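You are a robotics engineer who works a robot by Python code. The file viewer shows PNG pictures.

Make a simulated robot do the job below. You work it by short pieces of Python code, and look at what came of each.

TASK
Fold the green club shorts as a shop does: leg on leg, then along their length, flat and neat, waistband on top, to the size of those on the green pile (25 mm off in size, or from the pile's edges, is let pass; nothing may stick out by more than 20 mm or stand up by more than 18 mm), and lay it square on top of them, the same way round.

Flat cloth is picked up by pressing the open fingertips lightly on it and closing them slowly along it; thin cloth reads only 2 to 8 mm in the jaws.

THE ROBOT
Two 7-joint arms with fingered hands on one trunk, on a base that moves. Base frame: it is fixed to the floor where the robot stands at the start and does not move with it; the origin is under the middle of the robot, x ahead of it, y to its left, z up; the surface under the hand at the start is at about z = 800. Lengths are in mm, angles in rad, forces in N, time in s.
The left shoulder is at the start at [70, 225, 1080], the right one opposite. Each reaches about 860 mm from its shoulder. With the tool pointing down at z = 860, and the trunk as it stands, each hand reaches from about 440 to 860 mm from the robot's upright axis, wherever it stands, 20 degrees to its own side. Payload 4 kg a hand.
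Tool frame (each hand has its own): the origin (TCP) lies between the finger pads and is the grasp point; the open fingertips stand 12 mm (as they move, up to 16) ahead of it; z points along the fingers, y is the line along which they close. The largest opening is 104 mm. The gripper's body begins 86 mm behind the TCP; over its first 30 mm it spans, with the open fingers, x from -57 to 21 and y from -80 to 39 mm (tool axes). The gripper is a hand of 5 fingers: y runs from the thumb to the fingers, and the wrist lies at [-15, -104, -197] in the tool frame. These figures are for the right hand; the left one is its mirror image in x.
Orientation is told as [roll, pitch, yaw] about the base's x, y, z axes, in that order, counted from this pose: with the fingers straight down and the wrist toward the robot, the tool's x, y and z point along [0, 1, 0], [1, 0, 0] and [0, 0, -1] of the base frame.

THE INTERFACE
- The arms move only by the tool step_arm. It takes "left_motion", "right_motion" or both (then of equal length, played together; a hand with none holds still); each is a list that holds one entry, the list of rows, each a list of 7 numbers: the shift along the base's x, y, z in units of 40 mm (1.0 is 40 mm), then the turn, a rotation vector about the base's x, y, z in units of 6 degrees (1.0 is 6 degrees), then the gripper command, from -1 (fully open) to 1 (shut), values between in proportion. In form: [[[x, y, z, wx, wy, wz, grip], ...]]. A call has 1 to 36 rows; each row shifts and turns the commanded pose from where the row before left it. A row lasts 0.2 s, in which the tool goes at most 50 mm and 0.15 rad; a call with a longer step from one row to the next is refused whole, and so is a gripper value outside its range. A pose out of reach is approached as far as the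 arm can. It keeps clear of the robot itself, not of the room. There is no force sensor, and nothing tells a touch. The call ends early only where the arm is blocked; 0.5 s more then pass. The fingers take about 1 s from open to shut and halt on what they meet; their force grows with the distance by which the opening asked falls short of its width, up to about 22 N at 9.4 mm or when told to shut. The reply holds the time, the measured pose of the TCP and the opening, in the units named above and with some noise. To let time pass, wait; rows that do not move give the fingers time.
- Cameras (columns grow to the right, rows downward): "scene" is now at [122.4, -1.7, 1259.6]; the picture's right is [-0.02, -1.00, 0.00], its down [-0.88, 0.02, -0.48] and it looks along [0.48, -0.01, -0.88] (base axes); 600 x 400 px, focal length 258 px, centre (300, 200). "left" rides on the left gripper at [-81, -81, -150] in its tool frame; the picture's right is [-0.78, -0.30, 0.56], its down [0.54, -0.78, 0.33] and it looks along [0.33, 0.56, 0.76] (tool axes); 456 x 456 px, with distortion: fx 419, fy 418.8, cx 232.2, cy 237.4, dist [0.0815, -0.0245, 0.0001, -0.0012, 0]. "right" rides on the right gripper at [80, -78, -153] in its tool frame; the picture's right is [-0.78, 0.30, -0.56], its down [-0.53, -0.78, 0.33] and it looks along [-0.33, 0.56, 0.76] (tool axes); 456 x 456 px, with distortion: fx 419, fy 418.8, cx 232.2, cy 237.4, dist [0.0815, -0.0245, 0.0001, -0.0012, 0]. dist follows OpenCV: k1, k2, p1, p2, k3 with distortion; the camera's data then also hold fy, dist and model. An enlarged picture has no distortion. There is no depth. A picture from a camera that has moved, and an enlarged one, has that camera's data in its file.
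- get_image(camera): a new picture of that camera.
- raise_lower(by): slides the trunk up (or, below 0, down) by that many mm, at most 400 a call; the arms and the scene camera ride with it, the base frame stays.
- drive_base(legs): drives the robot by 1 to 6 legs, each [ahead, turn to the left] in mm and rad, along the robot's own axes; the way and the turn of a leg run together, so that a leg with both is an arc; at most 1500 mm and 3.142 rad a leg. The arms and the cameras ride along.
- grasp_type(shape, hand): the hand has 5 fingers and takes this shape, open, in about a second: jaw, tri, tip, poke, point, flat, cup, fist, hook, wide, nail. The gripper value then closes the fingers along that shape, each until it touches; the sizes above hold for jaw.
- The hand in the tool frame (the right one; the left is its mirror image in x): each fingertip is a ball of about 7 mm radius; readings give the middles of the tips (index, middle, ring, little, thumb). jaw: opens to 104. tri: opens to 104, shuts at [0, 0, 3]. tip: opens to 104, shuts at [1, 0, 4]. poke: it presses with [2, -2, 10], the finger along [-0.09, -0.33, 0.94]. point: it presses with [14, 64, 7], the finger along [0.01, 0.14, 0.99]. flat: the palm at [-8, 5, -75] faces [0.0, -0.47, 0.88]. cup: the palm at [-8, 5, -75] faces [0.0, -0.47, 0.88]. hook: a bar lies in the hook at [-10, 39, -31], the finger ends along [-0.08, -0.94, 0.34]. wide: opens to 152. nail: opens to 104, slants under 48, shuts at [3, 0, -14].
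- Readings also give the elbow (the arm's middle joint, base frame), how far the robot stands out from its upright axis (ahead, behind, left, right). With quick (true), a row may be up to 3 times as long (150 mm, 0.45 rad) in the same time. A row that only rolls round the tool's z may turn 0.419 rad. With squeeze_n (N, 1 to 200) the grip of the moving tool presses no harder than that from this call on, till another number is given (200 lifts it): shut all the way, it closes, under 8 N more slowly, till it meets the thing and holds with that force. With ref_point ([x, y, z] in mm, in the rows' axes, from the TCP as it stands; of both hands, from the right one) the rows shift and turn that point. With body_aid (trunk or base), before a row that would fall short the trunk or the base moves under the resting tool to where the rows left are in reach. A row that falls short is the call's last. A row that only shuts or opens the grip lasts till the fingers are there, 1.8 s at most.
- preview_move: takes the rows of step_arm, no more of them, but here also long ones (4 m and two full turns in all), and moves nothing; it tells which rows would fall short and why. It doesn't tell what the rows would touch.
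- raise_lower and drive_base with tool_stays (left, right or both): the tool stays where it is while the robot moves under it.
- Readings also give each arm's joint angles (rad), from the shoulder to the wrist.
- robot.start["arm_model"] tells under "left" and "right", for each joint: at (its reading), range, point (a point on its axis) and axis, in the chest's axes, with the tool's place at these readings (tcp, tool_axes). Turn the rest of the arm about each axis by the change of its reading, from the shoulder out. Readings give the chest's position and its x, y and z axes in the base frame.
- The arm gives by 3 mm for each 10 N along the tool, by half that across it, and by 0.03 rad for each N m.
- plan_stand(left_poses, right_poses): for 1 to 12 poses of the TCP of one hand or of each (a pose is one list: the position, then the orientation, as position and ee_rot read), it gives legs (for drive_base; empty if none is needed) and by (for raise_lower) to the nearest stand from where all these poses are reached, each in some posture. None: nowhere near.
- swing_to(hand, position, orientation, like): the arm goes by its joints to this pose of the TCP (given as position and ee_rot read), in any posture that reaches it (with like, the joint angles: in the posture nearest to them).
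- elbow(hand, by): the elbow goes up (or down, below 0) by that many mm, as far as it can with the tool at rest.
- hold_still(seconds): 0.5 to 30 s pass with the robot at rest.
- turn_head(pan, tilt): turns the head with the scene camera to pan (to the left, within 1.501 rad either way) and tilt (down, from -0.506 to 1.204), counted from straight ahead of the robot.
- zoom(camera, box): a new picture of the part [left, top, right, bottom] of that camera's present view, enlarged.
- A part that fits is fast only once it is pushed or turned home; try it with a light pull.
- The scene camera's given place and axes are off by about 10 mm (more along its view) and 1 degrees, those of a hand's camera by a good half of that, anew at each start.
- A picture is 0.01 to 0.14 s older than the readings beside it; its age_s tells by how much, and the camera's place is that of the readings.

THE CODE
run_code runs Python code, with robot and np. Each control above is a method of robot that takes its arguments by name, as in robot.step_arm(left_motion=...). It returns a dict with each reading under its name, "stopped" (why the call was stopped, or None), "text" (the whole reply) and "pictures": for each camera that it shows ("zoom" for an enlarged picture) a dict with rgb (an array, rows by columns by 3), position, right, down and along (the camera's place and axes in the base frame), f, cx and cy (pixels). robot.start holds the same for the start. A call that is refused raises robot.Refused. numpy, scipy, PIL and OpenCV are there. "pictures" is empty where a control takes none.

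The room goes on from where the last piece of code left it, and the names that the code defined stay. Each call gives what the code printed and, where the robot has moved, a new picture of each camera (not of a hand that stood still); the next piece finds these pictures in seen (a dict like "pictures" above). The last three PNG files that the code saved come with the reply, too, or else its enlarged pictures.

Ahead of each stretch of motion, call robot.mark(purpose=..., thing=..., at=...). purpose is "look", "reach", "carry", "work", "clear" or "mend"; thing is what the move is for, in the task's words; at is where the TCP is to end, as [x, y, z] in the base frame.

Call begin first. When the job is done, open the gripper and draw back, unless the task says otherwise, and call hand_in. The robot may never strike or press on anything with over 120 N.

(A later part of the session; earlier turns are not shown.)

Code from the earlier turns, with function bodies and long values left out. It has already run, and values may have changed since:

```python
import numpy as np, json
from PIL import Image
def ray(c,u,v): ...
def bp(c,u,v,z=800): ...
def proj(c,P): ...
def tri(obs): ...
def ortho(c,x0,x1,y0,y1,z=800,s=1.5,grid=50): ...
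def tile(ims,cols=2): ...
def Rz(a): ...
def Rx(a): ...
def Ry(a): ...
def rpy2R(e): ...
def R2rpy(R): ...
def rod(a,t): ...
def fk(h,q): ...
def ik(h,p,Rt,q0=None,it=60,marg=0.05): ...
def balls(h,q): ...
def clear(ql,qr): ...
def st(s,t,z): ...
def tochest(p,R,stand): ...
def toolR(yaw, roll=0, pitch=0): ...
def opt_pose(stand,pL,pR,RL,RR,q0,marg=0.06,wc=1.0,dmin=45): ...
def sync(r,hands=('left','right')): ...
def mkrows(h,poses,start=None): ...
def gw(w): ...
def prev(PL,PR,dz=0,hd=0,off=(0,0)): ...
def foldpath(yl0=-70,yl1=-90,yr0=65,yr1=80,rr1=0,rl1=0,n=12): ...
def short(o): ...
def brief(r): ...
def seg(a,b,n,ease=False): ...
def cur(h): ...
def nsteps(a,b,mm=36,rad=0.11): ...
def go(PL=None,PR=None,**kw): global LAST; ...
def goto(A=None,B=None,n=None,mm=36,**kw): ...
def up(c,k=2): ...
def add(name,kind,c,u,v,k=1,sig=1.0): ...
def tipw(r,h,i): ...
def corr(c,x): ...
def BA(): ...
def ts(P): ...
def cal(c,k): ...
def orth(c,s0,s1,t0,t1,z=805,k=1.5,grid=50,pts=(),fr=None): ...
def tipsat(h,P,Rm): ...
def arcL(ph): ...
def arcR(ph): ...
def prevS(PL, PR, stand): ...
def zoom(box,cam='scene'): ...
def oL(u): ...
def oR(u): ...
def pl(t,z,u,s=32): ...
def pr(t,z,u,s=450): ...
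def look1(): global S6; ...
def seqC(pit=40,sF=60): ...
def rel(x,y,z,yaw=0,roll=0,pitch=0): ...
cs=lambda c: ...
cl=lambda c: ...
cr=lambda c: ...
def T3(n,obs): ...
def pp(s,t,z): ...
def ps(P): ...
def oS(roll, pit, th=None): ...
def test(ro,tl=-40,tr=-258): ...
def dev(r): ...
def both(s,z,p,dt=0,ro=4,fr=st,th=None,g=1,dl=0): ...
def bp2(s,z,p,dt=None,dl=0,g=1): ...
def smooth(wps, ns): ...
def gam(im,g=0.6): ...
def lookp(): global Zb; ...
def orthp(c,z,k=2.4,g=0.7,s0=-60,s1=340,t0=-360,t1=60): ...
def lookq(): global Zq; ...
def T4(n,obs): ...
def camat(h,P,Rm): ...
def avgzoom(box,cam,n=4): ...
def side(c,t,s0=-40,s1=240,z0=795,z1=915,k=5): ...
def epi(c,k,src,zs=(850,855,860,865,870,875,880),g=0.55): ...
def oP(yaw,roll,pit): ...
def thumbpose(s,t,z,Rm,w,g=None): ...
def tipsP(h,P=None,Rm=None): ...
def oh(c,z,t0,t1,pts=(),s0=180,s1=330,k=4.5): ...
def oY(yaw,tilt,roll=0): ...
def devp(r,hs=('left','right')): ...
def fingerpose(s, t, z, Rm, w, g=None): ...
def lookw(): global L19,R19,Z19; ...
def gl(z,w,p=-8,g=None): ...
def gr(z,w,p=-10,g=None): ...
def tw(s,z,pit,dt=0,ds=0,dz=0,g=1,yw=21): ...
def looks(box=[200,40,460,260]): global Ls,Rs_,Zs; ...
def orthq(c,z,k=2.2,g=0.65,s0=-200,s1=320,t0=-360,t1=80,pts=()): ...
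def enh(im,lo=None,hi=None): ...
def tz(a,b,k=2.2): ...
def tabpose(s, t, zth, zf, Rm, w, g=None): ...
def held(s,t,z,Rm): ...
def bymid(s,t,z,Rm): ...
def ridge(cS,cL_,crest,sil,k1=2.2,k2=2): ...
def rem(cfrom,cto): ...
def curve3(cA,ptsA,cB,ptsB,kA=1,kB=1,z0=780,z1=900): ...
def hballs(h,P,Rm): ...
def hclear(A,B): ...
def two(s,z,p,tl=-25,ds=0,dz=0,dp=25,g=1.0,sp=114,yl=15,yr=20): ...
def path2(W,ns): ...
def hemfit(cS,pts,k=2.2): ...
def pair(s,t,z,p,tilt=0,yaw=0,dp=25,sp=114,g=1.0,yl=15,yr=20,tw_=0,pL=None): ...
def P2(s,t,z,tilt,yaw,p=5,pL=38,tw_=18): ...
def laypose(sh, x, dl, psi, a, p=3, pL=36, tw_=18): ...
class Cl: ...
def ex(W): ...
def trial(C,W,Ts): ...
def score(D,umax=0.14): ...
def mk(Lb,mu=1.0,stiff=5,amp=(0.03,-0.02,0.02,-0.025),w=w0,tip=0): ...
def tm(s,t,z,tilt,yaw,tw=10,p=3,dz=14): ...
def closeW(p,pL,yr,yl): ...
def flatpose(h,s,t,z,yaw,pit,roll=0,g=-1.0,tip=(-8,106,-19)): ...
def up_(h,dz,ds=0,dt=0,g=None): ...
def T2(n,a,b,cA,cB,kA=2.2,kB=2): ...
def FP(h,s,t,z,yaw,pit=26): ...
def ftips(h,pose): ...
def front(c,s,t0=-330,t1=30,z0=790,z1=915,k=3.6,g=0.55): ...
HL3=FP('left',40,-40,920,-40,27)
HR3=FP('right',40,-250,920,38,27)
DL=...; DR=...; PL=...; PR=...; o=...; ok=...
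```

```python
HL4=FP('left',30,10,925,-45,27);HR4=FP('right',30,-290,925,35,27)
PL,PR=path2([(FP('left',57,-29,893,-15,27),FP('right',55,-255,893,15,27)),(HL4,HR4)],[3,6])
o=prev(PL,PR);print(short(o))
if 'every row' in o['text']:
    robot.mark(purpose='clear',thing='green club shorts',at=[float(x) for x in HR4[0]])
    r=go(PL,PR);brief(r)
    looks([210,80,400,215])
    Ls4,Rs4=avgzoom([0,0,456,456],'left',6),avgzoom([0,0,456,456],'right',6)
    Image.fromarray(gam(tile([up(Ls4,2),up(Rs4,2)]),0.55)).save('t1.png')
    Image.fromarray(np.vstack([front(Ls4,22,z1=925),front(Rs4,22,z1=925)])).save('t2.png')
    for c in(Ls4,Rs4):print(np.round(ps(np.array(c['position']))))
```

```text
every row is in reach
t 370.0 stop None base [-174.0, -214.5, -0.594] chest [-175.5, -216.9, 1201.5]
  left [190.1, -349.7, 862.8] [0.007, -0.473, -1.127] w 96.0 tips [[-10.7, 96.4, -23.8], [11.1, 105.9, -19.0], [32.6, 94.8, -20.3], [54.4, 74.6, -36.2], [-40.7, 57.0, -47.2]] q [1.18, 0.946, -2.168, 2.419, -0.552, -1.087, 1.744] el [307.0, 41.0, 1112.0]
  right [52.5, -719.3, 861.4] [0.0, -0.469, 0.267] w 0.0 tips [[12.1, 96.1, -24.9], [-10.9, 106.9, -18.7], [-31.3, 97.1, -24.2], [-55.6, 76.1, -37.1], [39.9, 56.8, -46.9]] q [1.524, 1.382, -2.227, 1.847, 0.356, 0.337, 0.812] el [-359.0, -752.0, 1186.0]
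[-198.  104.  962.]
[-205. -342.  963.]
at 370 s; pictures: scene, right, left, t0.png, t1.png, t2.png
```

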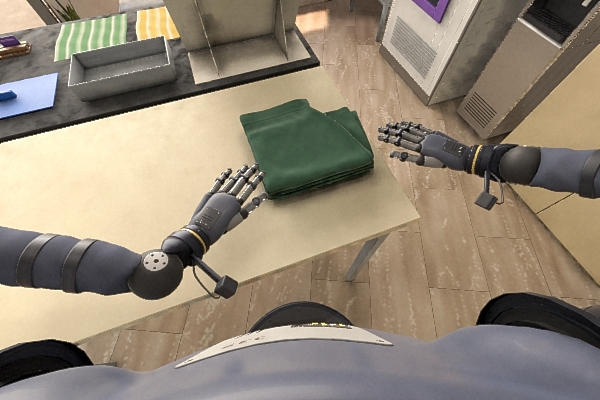

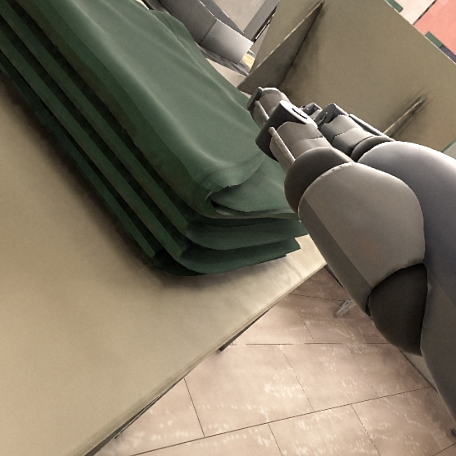

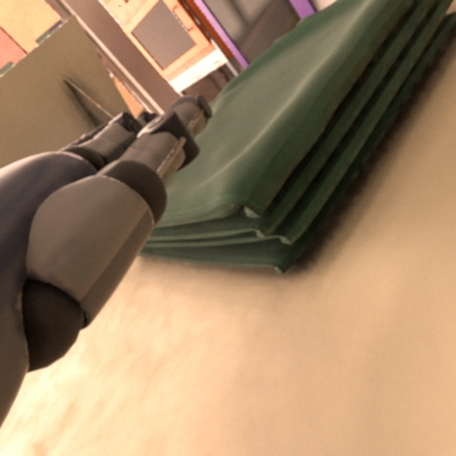

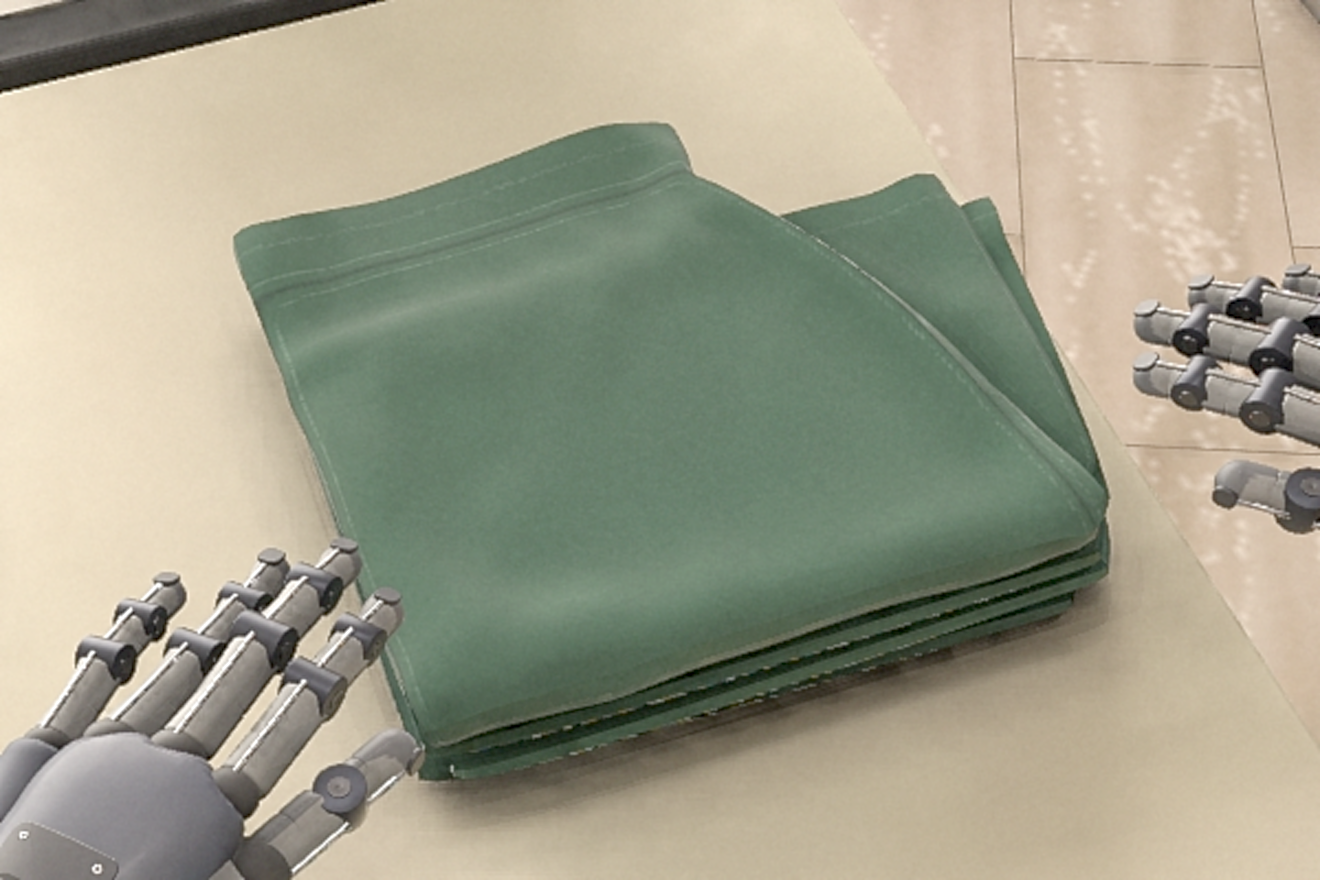

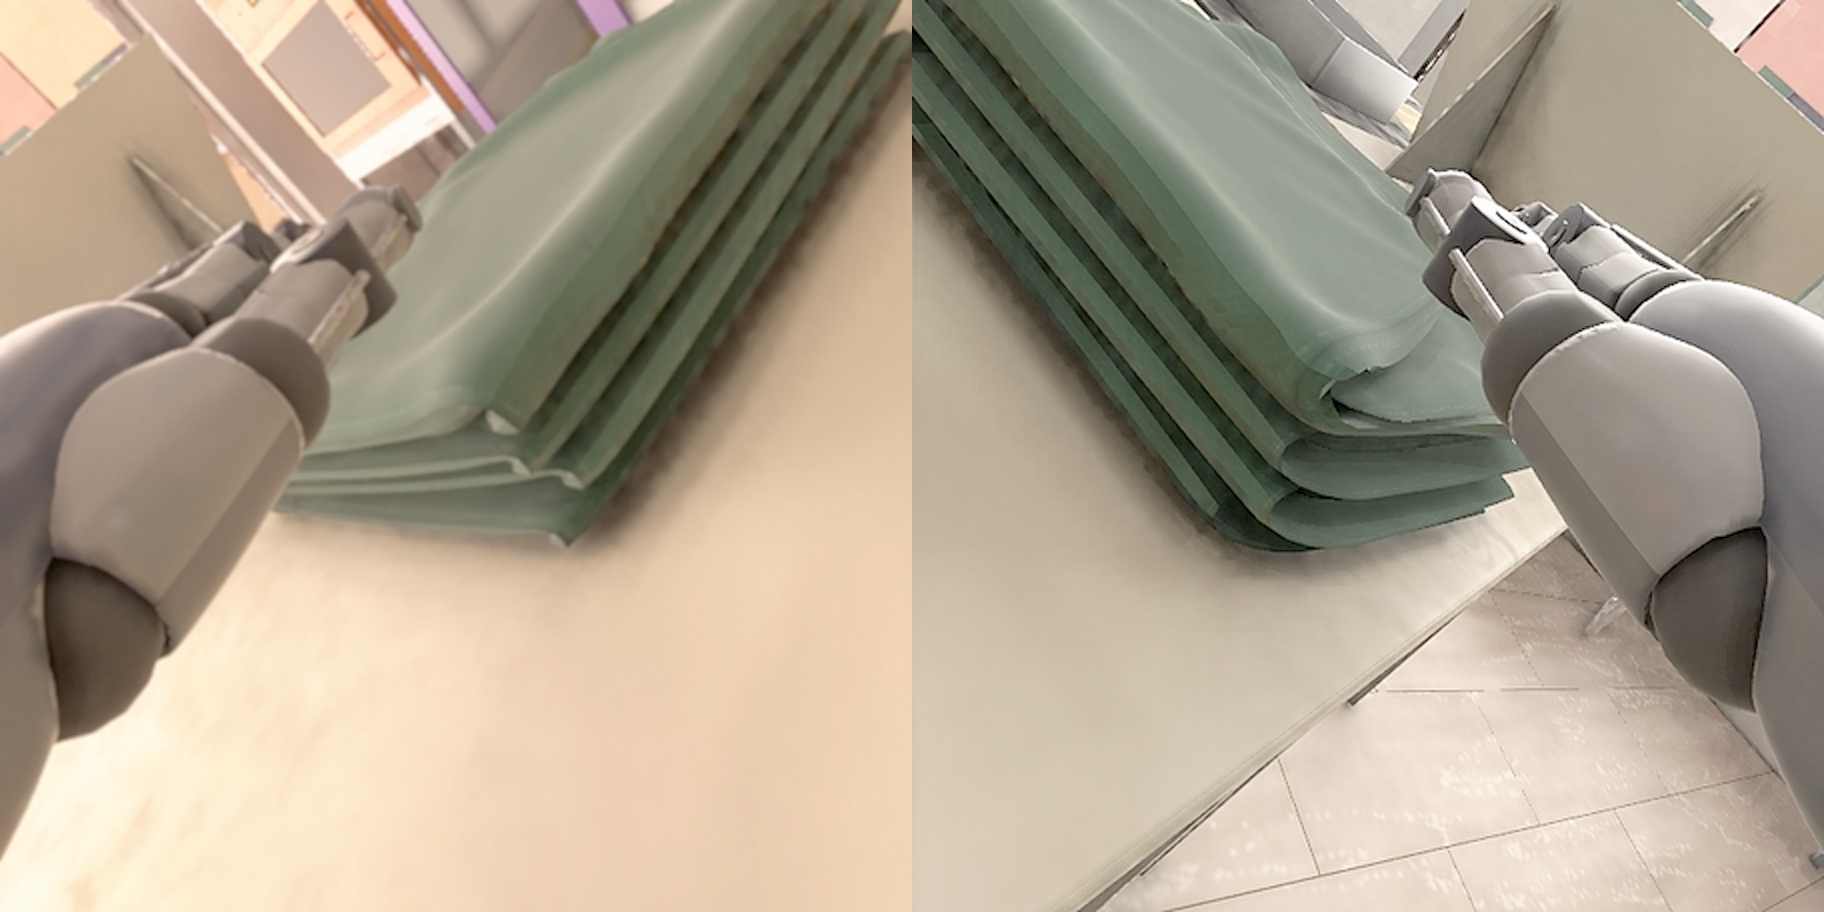

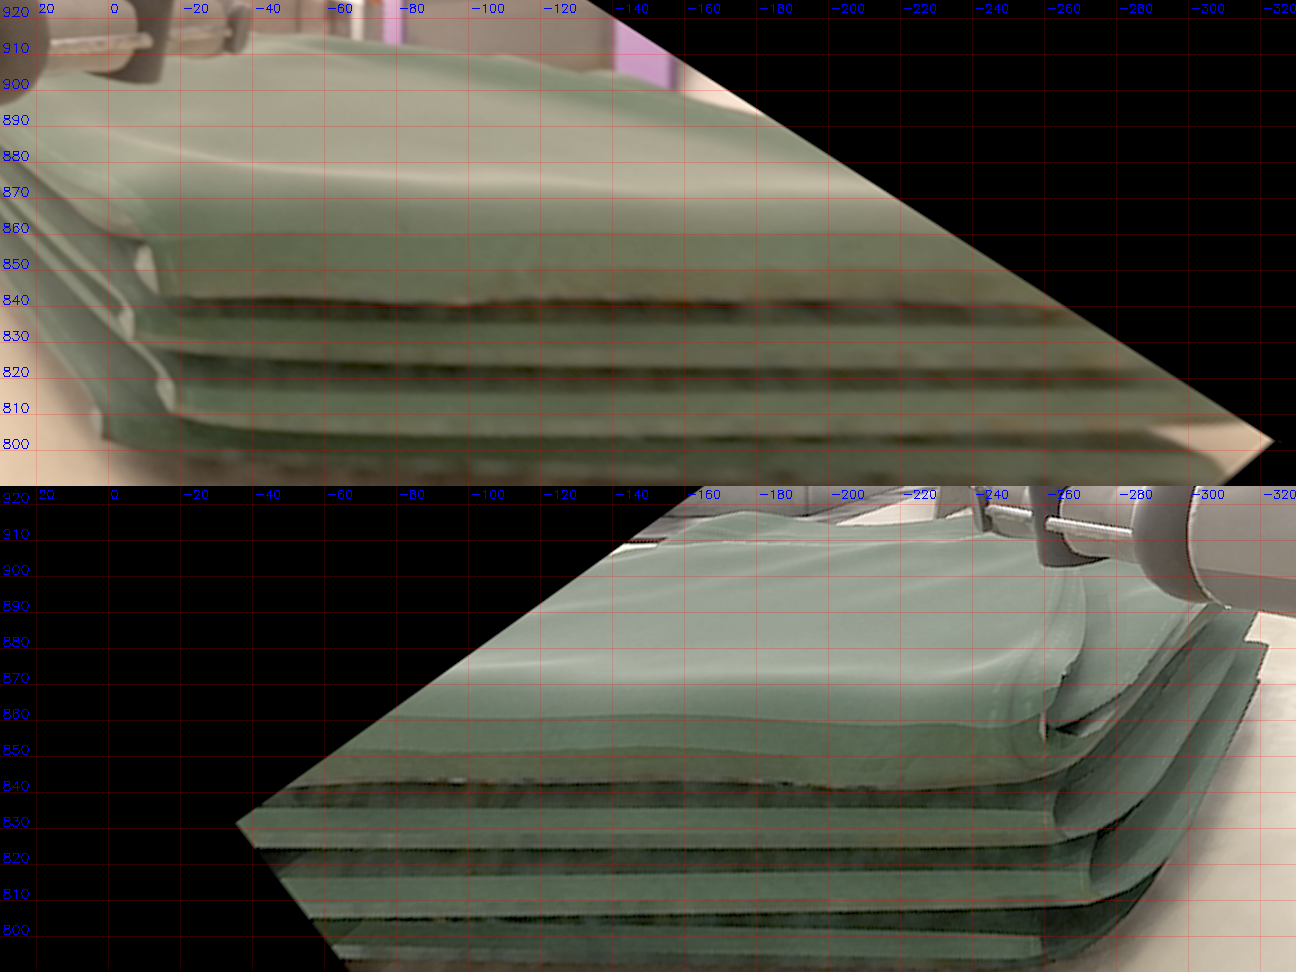

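```python
def camof(h,pose):
    c=np.array([80,-78,-153.])*([-1,1,1] if h=='left' else [1,1,1]);a=np.array([-0.33,0.56,0.76])*([-1,1,1] if h=='left' else [1,1,1])
    C=pose[0]+pose[1]@c;d=pose[1]@a;return np.round(ps(C)),np.round(ps(C+d*(860-C[2])/d[2]))
for yl,yr,sl,sr in((-75,65,170,150),(-70,55,160,150),(-65,50,150,150)):
    HL5=FP('left',sl,70,985,yl,22);HR5=FP('right',sr,-330,985,yr,22)
    PL,PR=path2([(HL5,HR5)],[9]);o=prev(PL,PR);print(camof('left',HL5),camof('right',HR5),short(o))
```

```text
(array([  25.,  259., 1042.]), array([219.,   5., 860.])) (array([ -25., -491., 1042.]), array([ 209., -275.,  860.])) every row is in reach
(array([  -1.,  246., 1042.]), array([214.,  10., 860.])) (array([ -51., -458., 1042.]), array([ 218., -286.,  860.])) every row is in reach
(array([ -25.,  231., 1042.]), array([209.,  15., 860.])) (array([ -61., -441., 1042.]), array([ 222., -292.,  860.])) every row is in reach
at 370 s; pictures: scene
```

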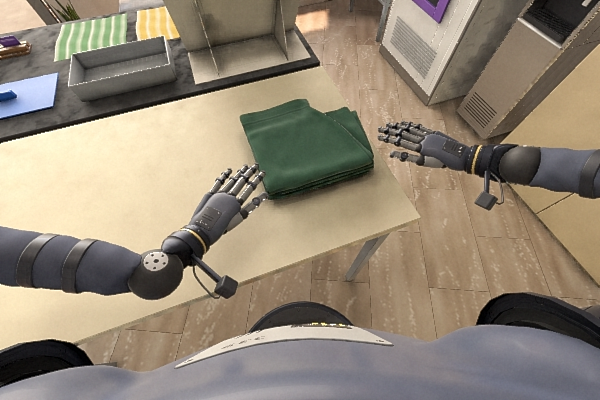

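```python
c2=robot.get_image(camera='scene')['pictures']['scene'];c1=dict(c2);c1['position']=(np.array(c2['position'])+[0,0,100]).tolist()
for n,a,b in(('beige corner',(478.5,172),(486.5,162)),('table corner',(405,234),(419,218))):
    P,e=tri([(c1,*a),(c2,*b)]);print(n,np.round(ps(P)),e)
HL5=FP('left',165,75,985,-72,22);HR5=FP('right',150,-335,990,62,22)
print(np.round([ps(b[:3]) for b in hballs('right',HR5[0],HR5[1])[:6]]).tolist())
Image.fromarray(gam(up(zoom([400,0,600,300]),2),0.7)).save('t0.png')
```

```text
beige corner [  209. -1416.    73.] [array([-0.8, -0.4]), array([0.8, 0.4])]
table corner [-168. -327.  820.] [array([-0.4, -0.3]), array([0.5, 0.3])]
[[-34.0, -487.0, 1047.0], [-53.0, -502.0, 1059.0], [-23.0, -521.0, 1050.0], [11.0, -531.0, 1047.0], [31.0, -567.0, 1078.0], [56.0, -521.0, 1038.0]]
at 370 s; pictures: t0.png
```

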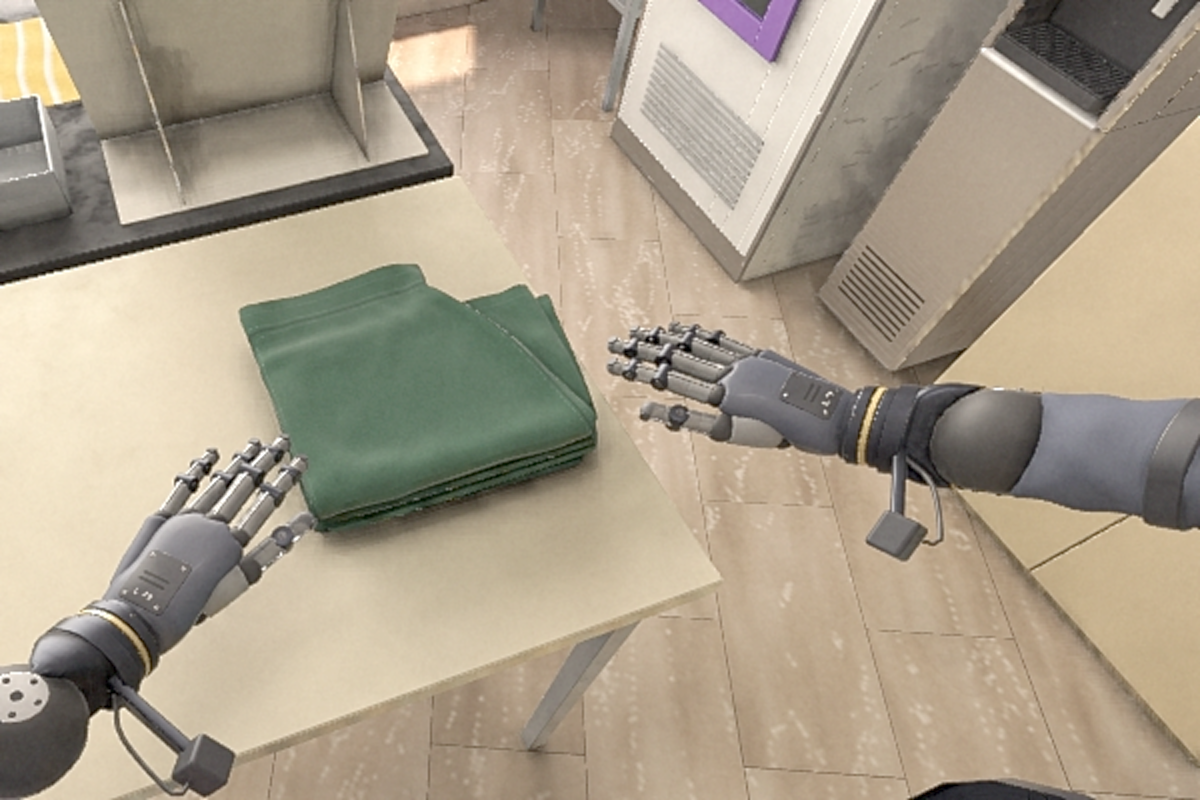

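```python
PL,PR=path2([(HL5,HR5)],[9]);o=prev(PL,PR);print(short(o))
if 'every row' in o['text']:
    robot.mark(purpose='clear',thing='green club shorts',at=[float(x) for x in HR5[0]])
    r=go(PL,PR);brief(r)
    looks([210,80,400,215])
    Ls5,Rs5=avgzoom([0,0,456,456],'left',6),avgzoom([0,0,456,456],'right',6)
    Image.fromarray(gam(tile([up(Ls5,2),up(Rs5,2)]),0.55)).save('t1.png')
    uv=proj(Rs_,pp(235,-205,855))[0];ul=proj(Ls_,pp(225,0,855))[0];print(uv,ul)
    ZR5=avgzoom([int(uv[0]-60),int(uv[1]-60),int(uv[0]+60),int(uv[1]+60)],'right',8);ZL5=avgzoom([int(ul[0]-70),int(ul[1]-70),int(ul[0]+70),int(ul[1]+70)],'left',8)
    Image.fromarray(gam(tile([up(ZL5,2),up(ZR5,2)]),0.55)).save('t2.png')
```

```text
every row is in reach
t 372.8 stop None base [-174.0, -214.6, -0.594] chest [-175.2, -216.7, 1201.6]
  left [377.4, -316.4, 929.1] [-0.003, -0.384, -1.594] w 96.0 tips [[-10.7, 96.4, -23.8], [11.1, 105.9, -19.0], [32.1, 95.4, -19.7], [54.4, 74.6, -36.2], [-40.7, 57.0, -47.2]] q [1.822, 1.187, -2.302, 1.854, -0.26, 0.314, 1.606] el [289.0, 104.0, 1223.0]
  right [161.5, -842.2, 935.0] [0.003, -0.387, 0.74] w 0.0 tips [[12.1, 96.1, -24.9], [-10.9, 106.9, -18.7], [-31.3, 97.1, -24.2], [-55.6, 76.1, -37.1], [39.9, 56.8, -46.9]] q [1.541, 0.777, -2.11, 0.719, -0.052, 1.299, 1.293] el [-161.0, -762.0, 1184.0]
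Traceback (most recent call last):
  File "code195", line 9, in <module>
    uv=proj(Rs_,pp(235,-205,855))[0];ul=proj(Ls_,pp(225,0,855))[0];print(uv,ul)
                                             ^^^
NameError: name 'Ls_' is not defined
at 373 s; pictures: scene, right, left, t0.png, t1.png
```

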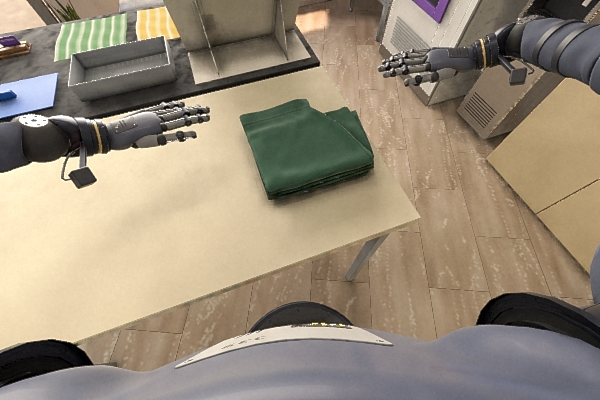

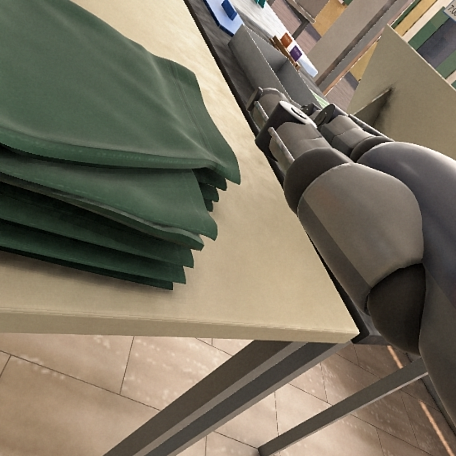

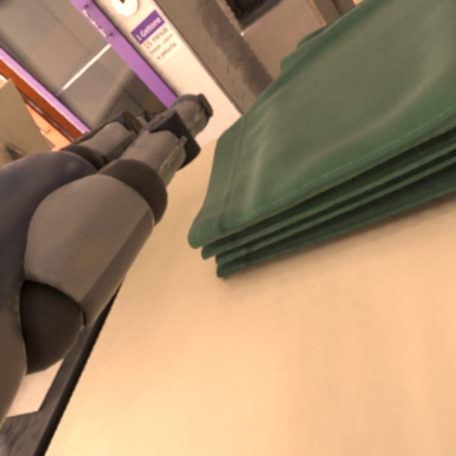

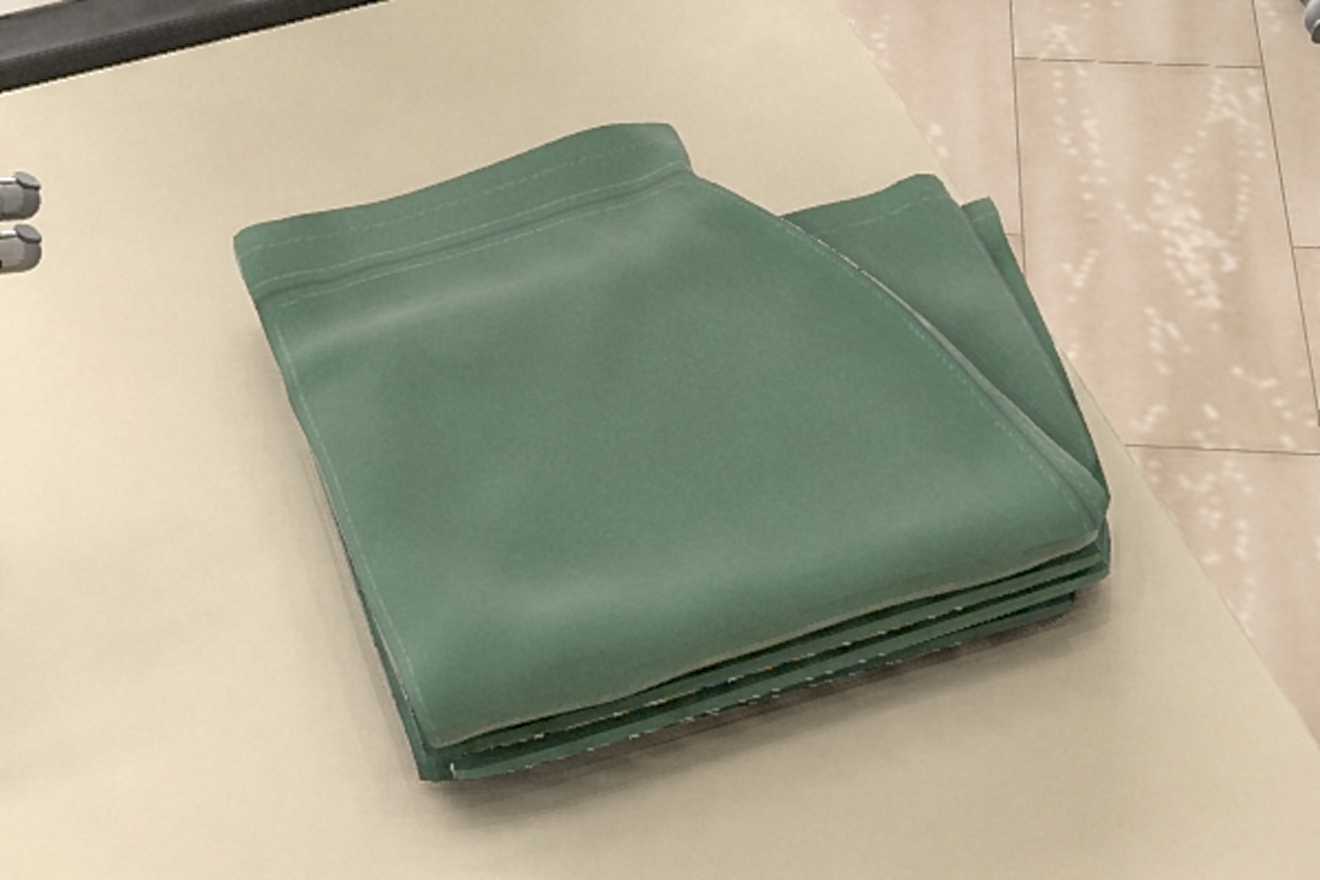

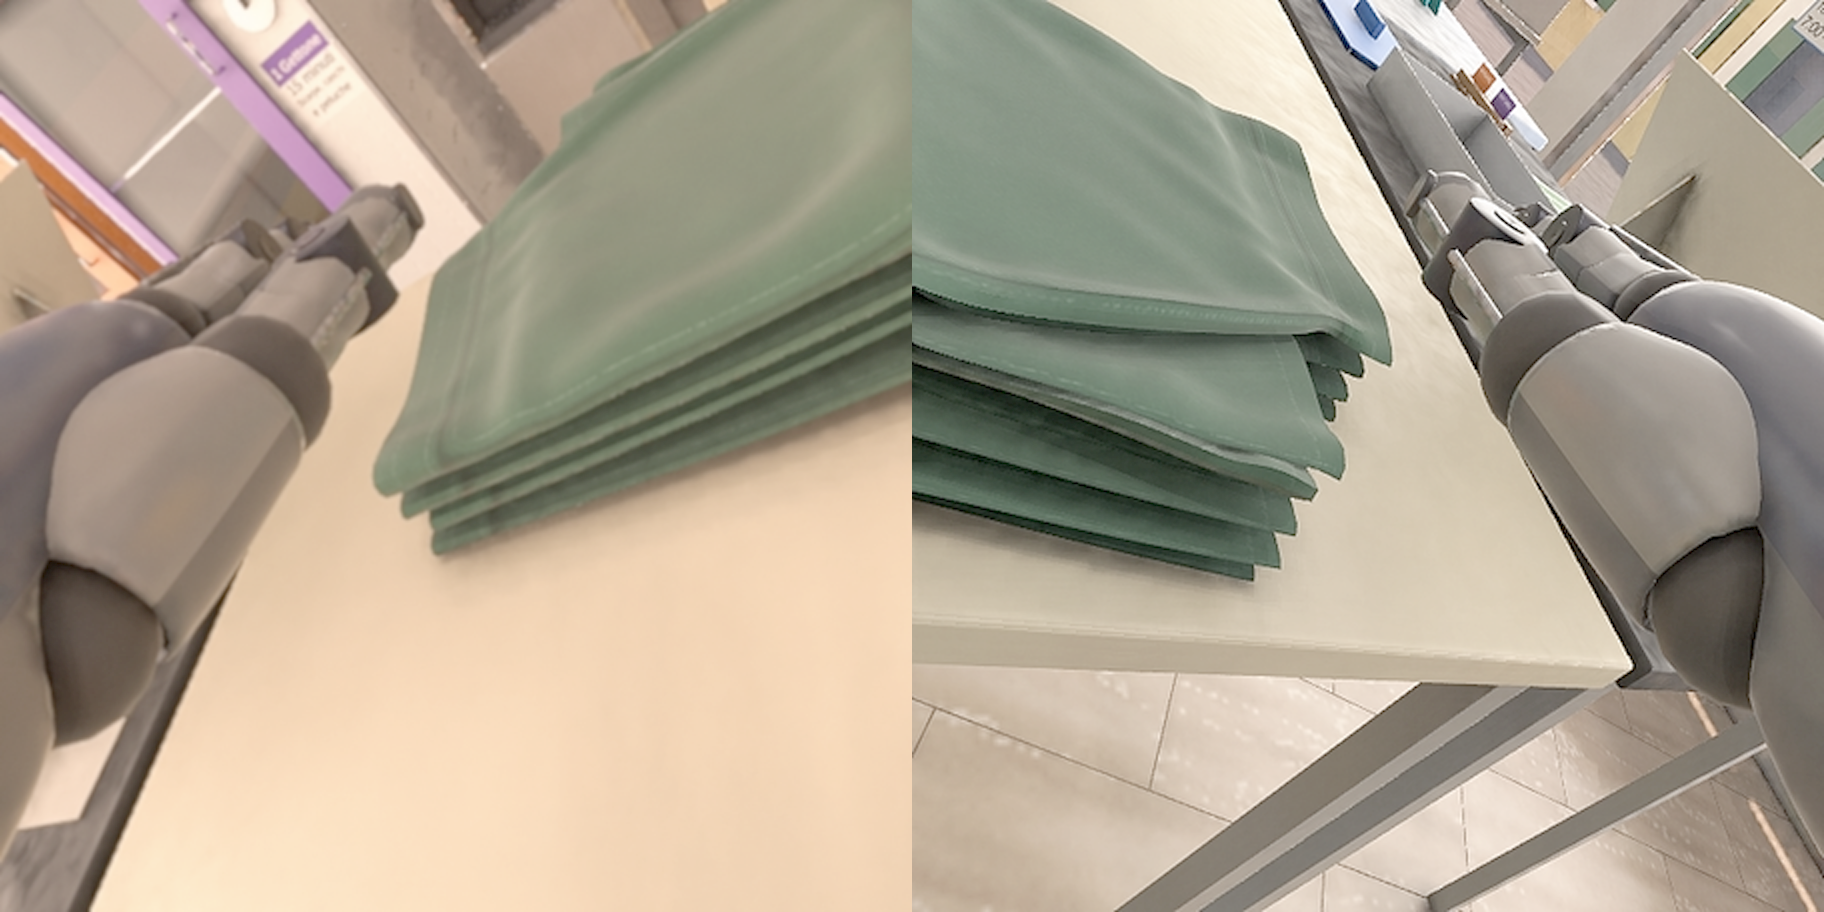

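```python
ZR5=avgzoom([150,125,270,245],'right',10);ZL5=avgzoom([170,160,300,290],'left',10)
Image.fromarray(gam(tile([up(ZL5,2),up(ZR5,2)]),0.5)).save('t0.png')
Image.fromarray(np.vstack([side(Rs5,-195,s0=100,s1=300,z0=800,z1=900,k=5)[:,:1000],side(Ls5,3,s0=100,s1=300,z0=800,z1=900,k=5)[:,:1000]])).save('t1.png')
ZS5=avgzoom([225,85,390,205],'scene',6)
Image.fromarray(orthq(ZS5,860,k=2.6,s0=-50,s1=300,t0=-345,t1=25)).save('t2.png')
```

```text
at 373 s; pictures: t0.png, t1.png, t2.png
```

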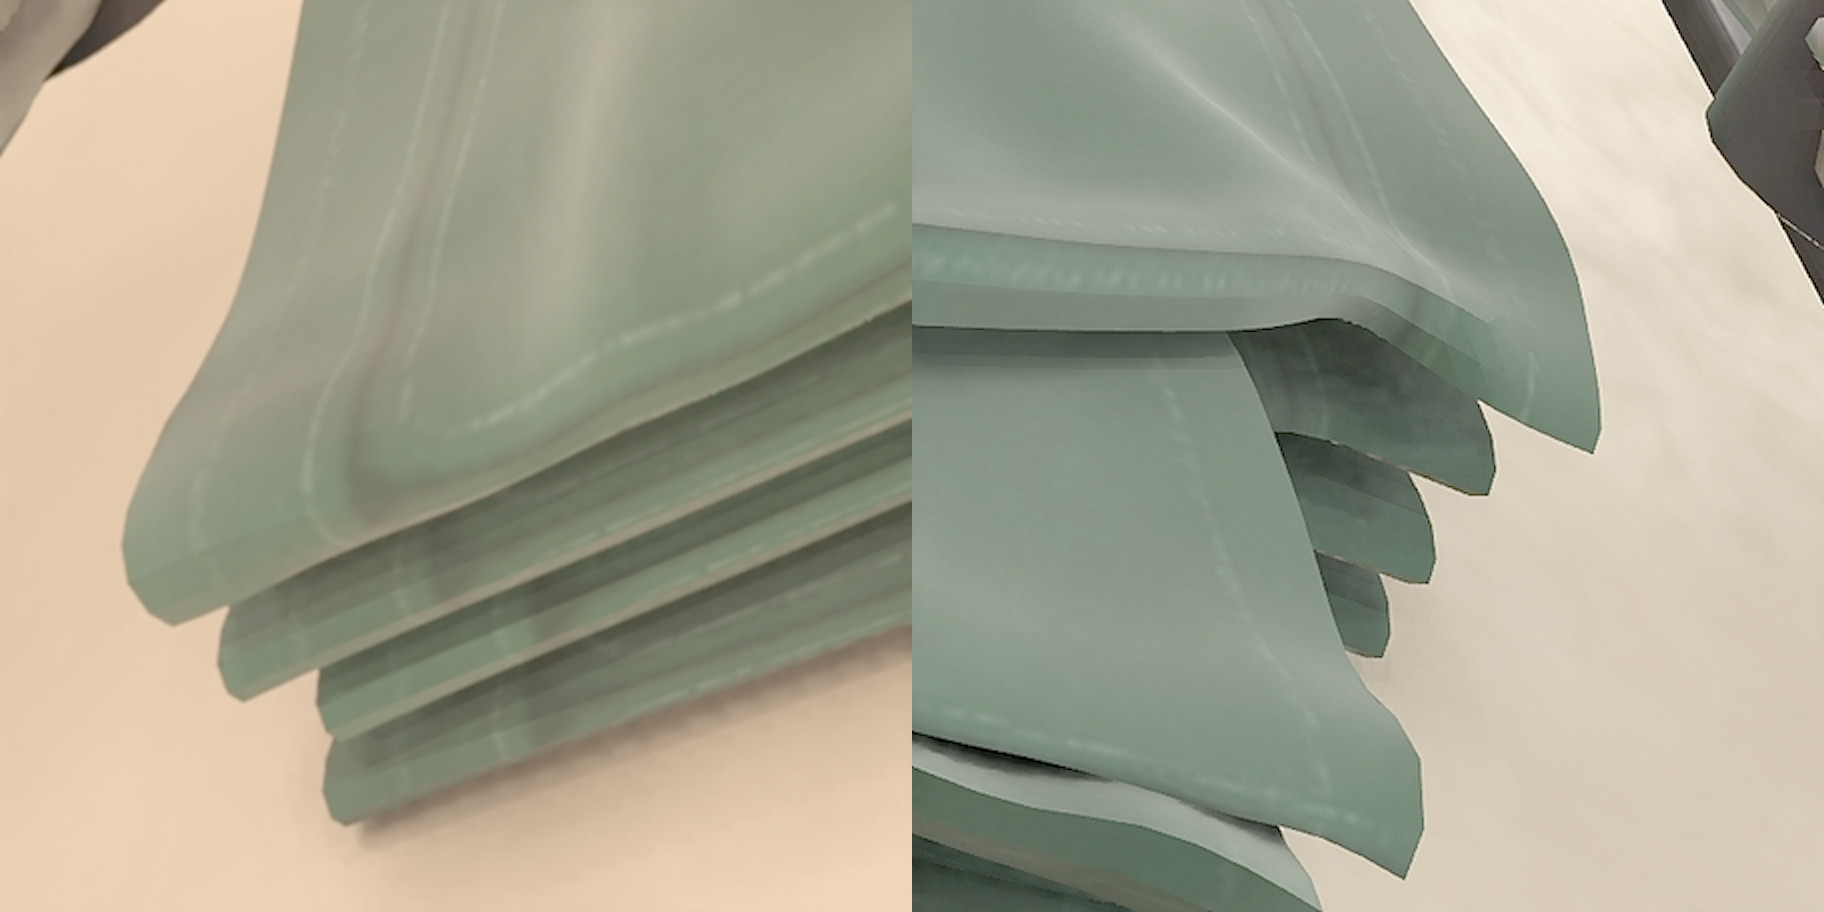

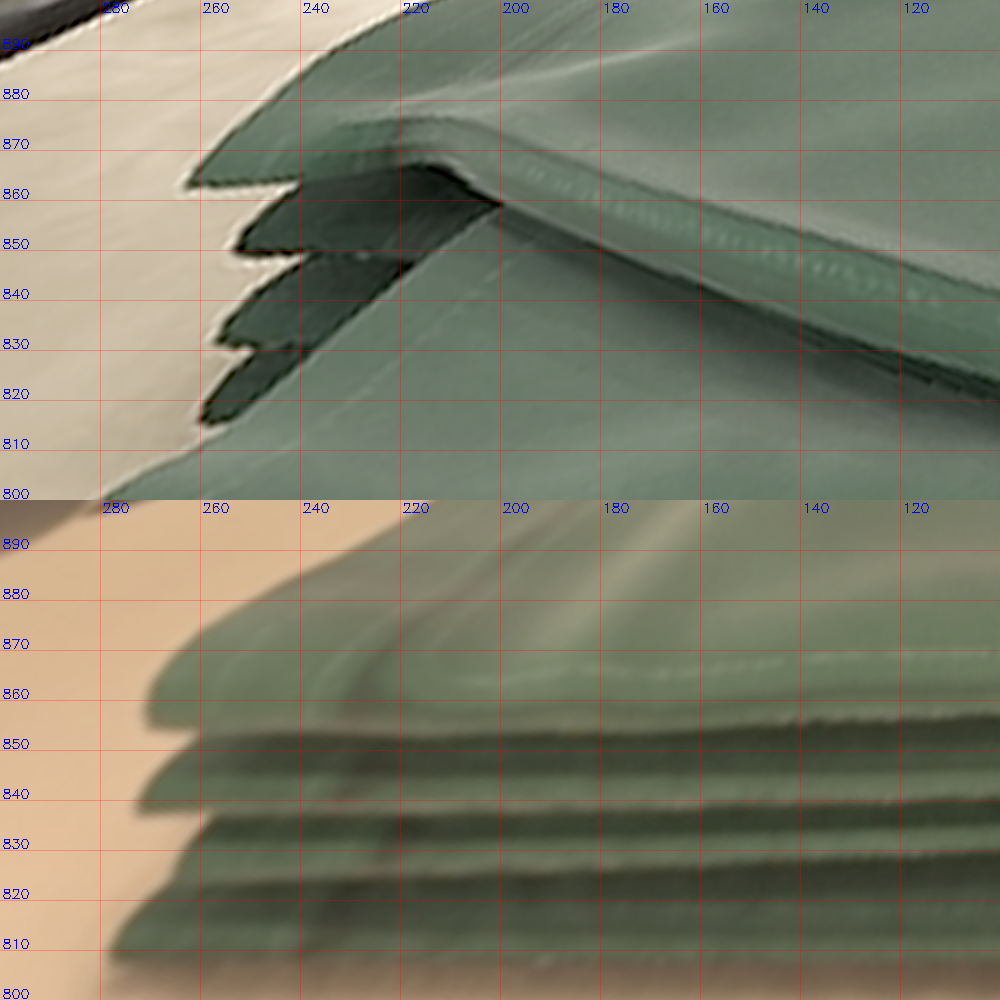

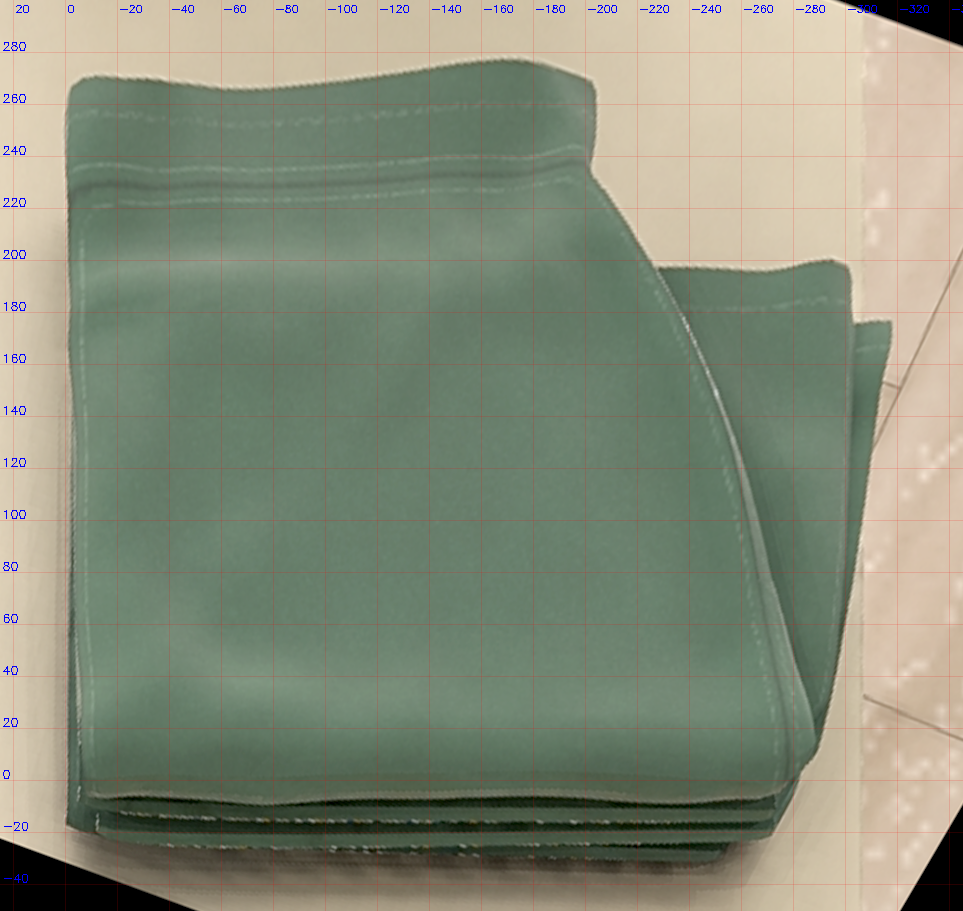

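Request:
hand_in()

```text
Handed in.
```

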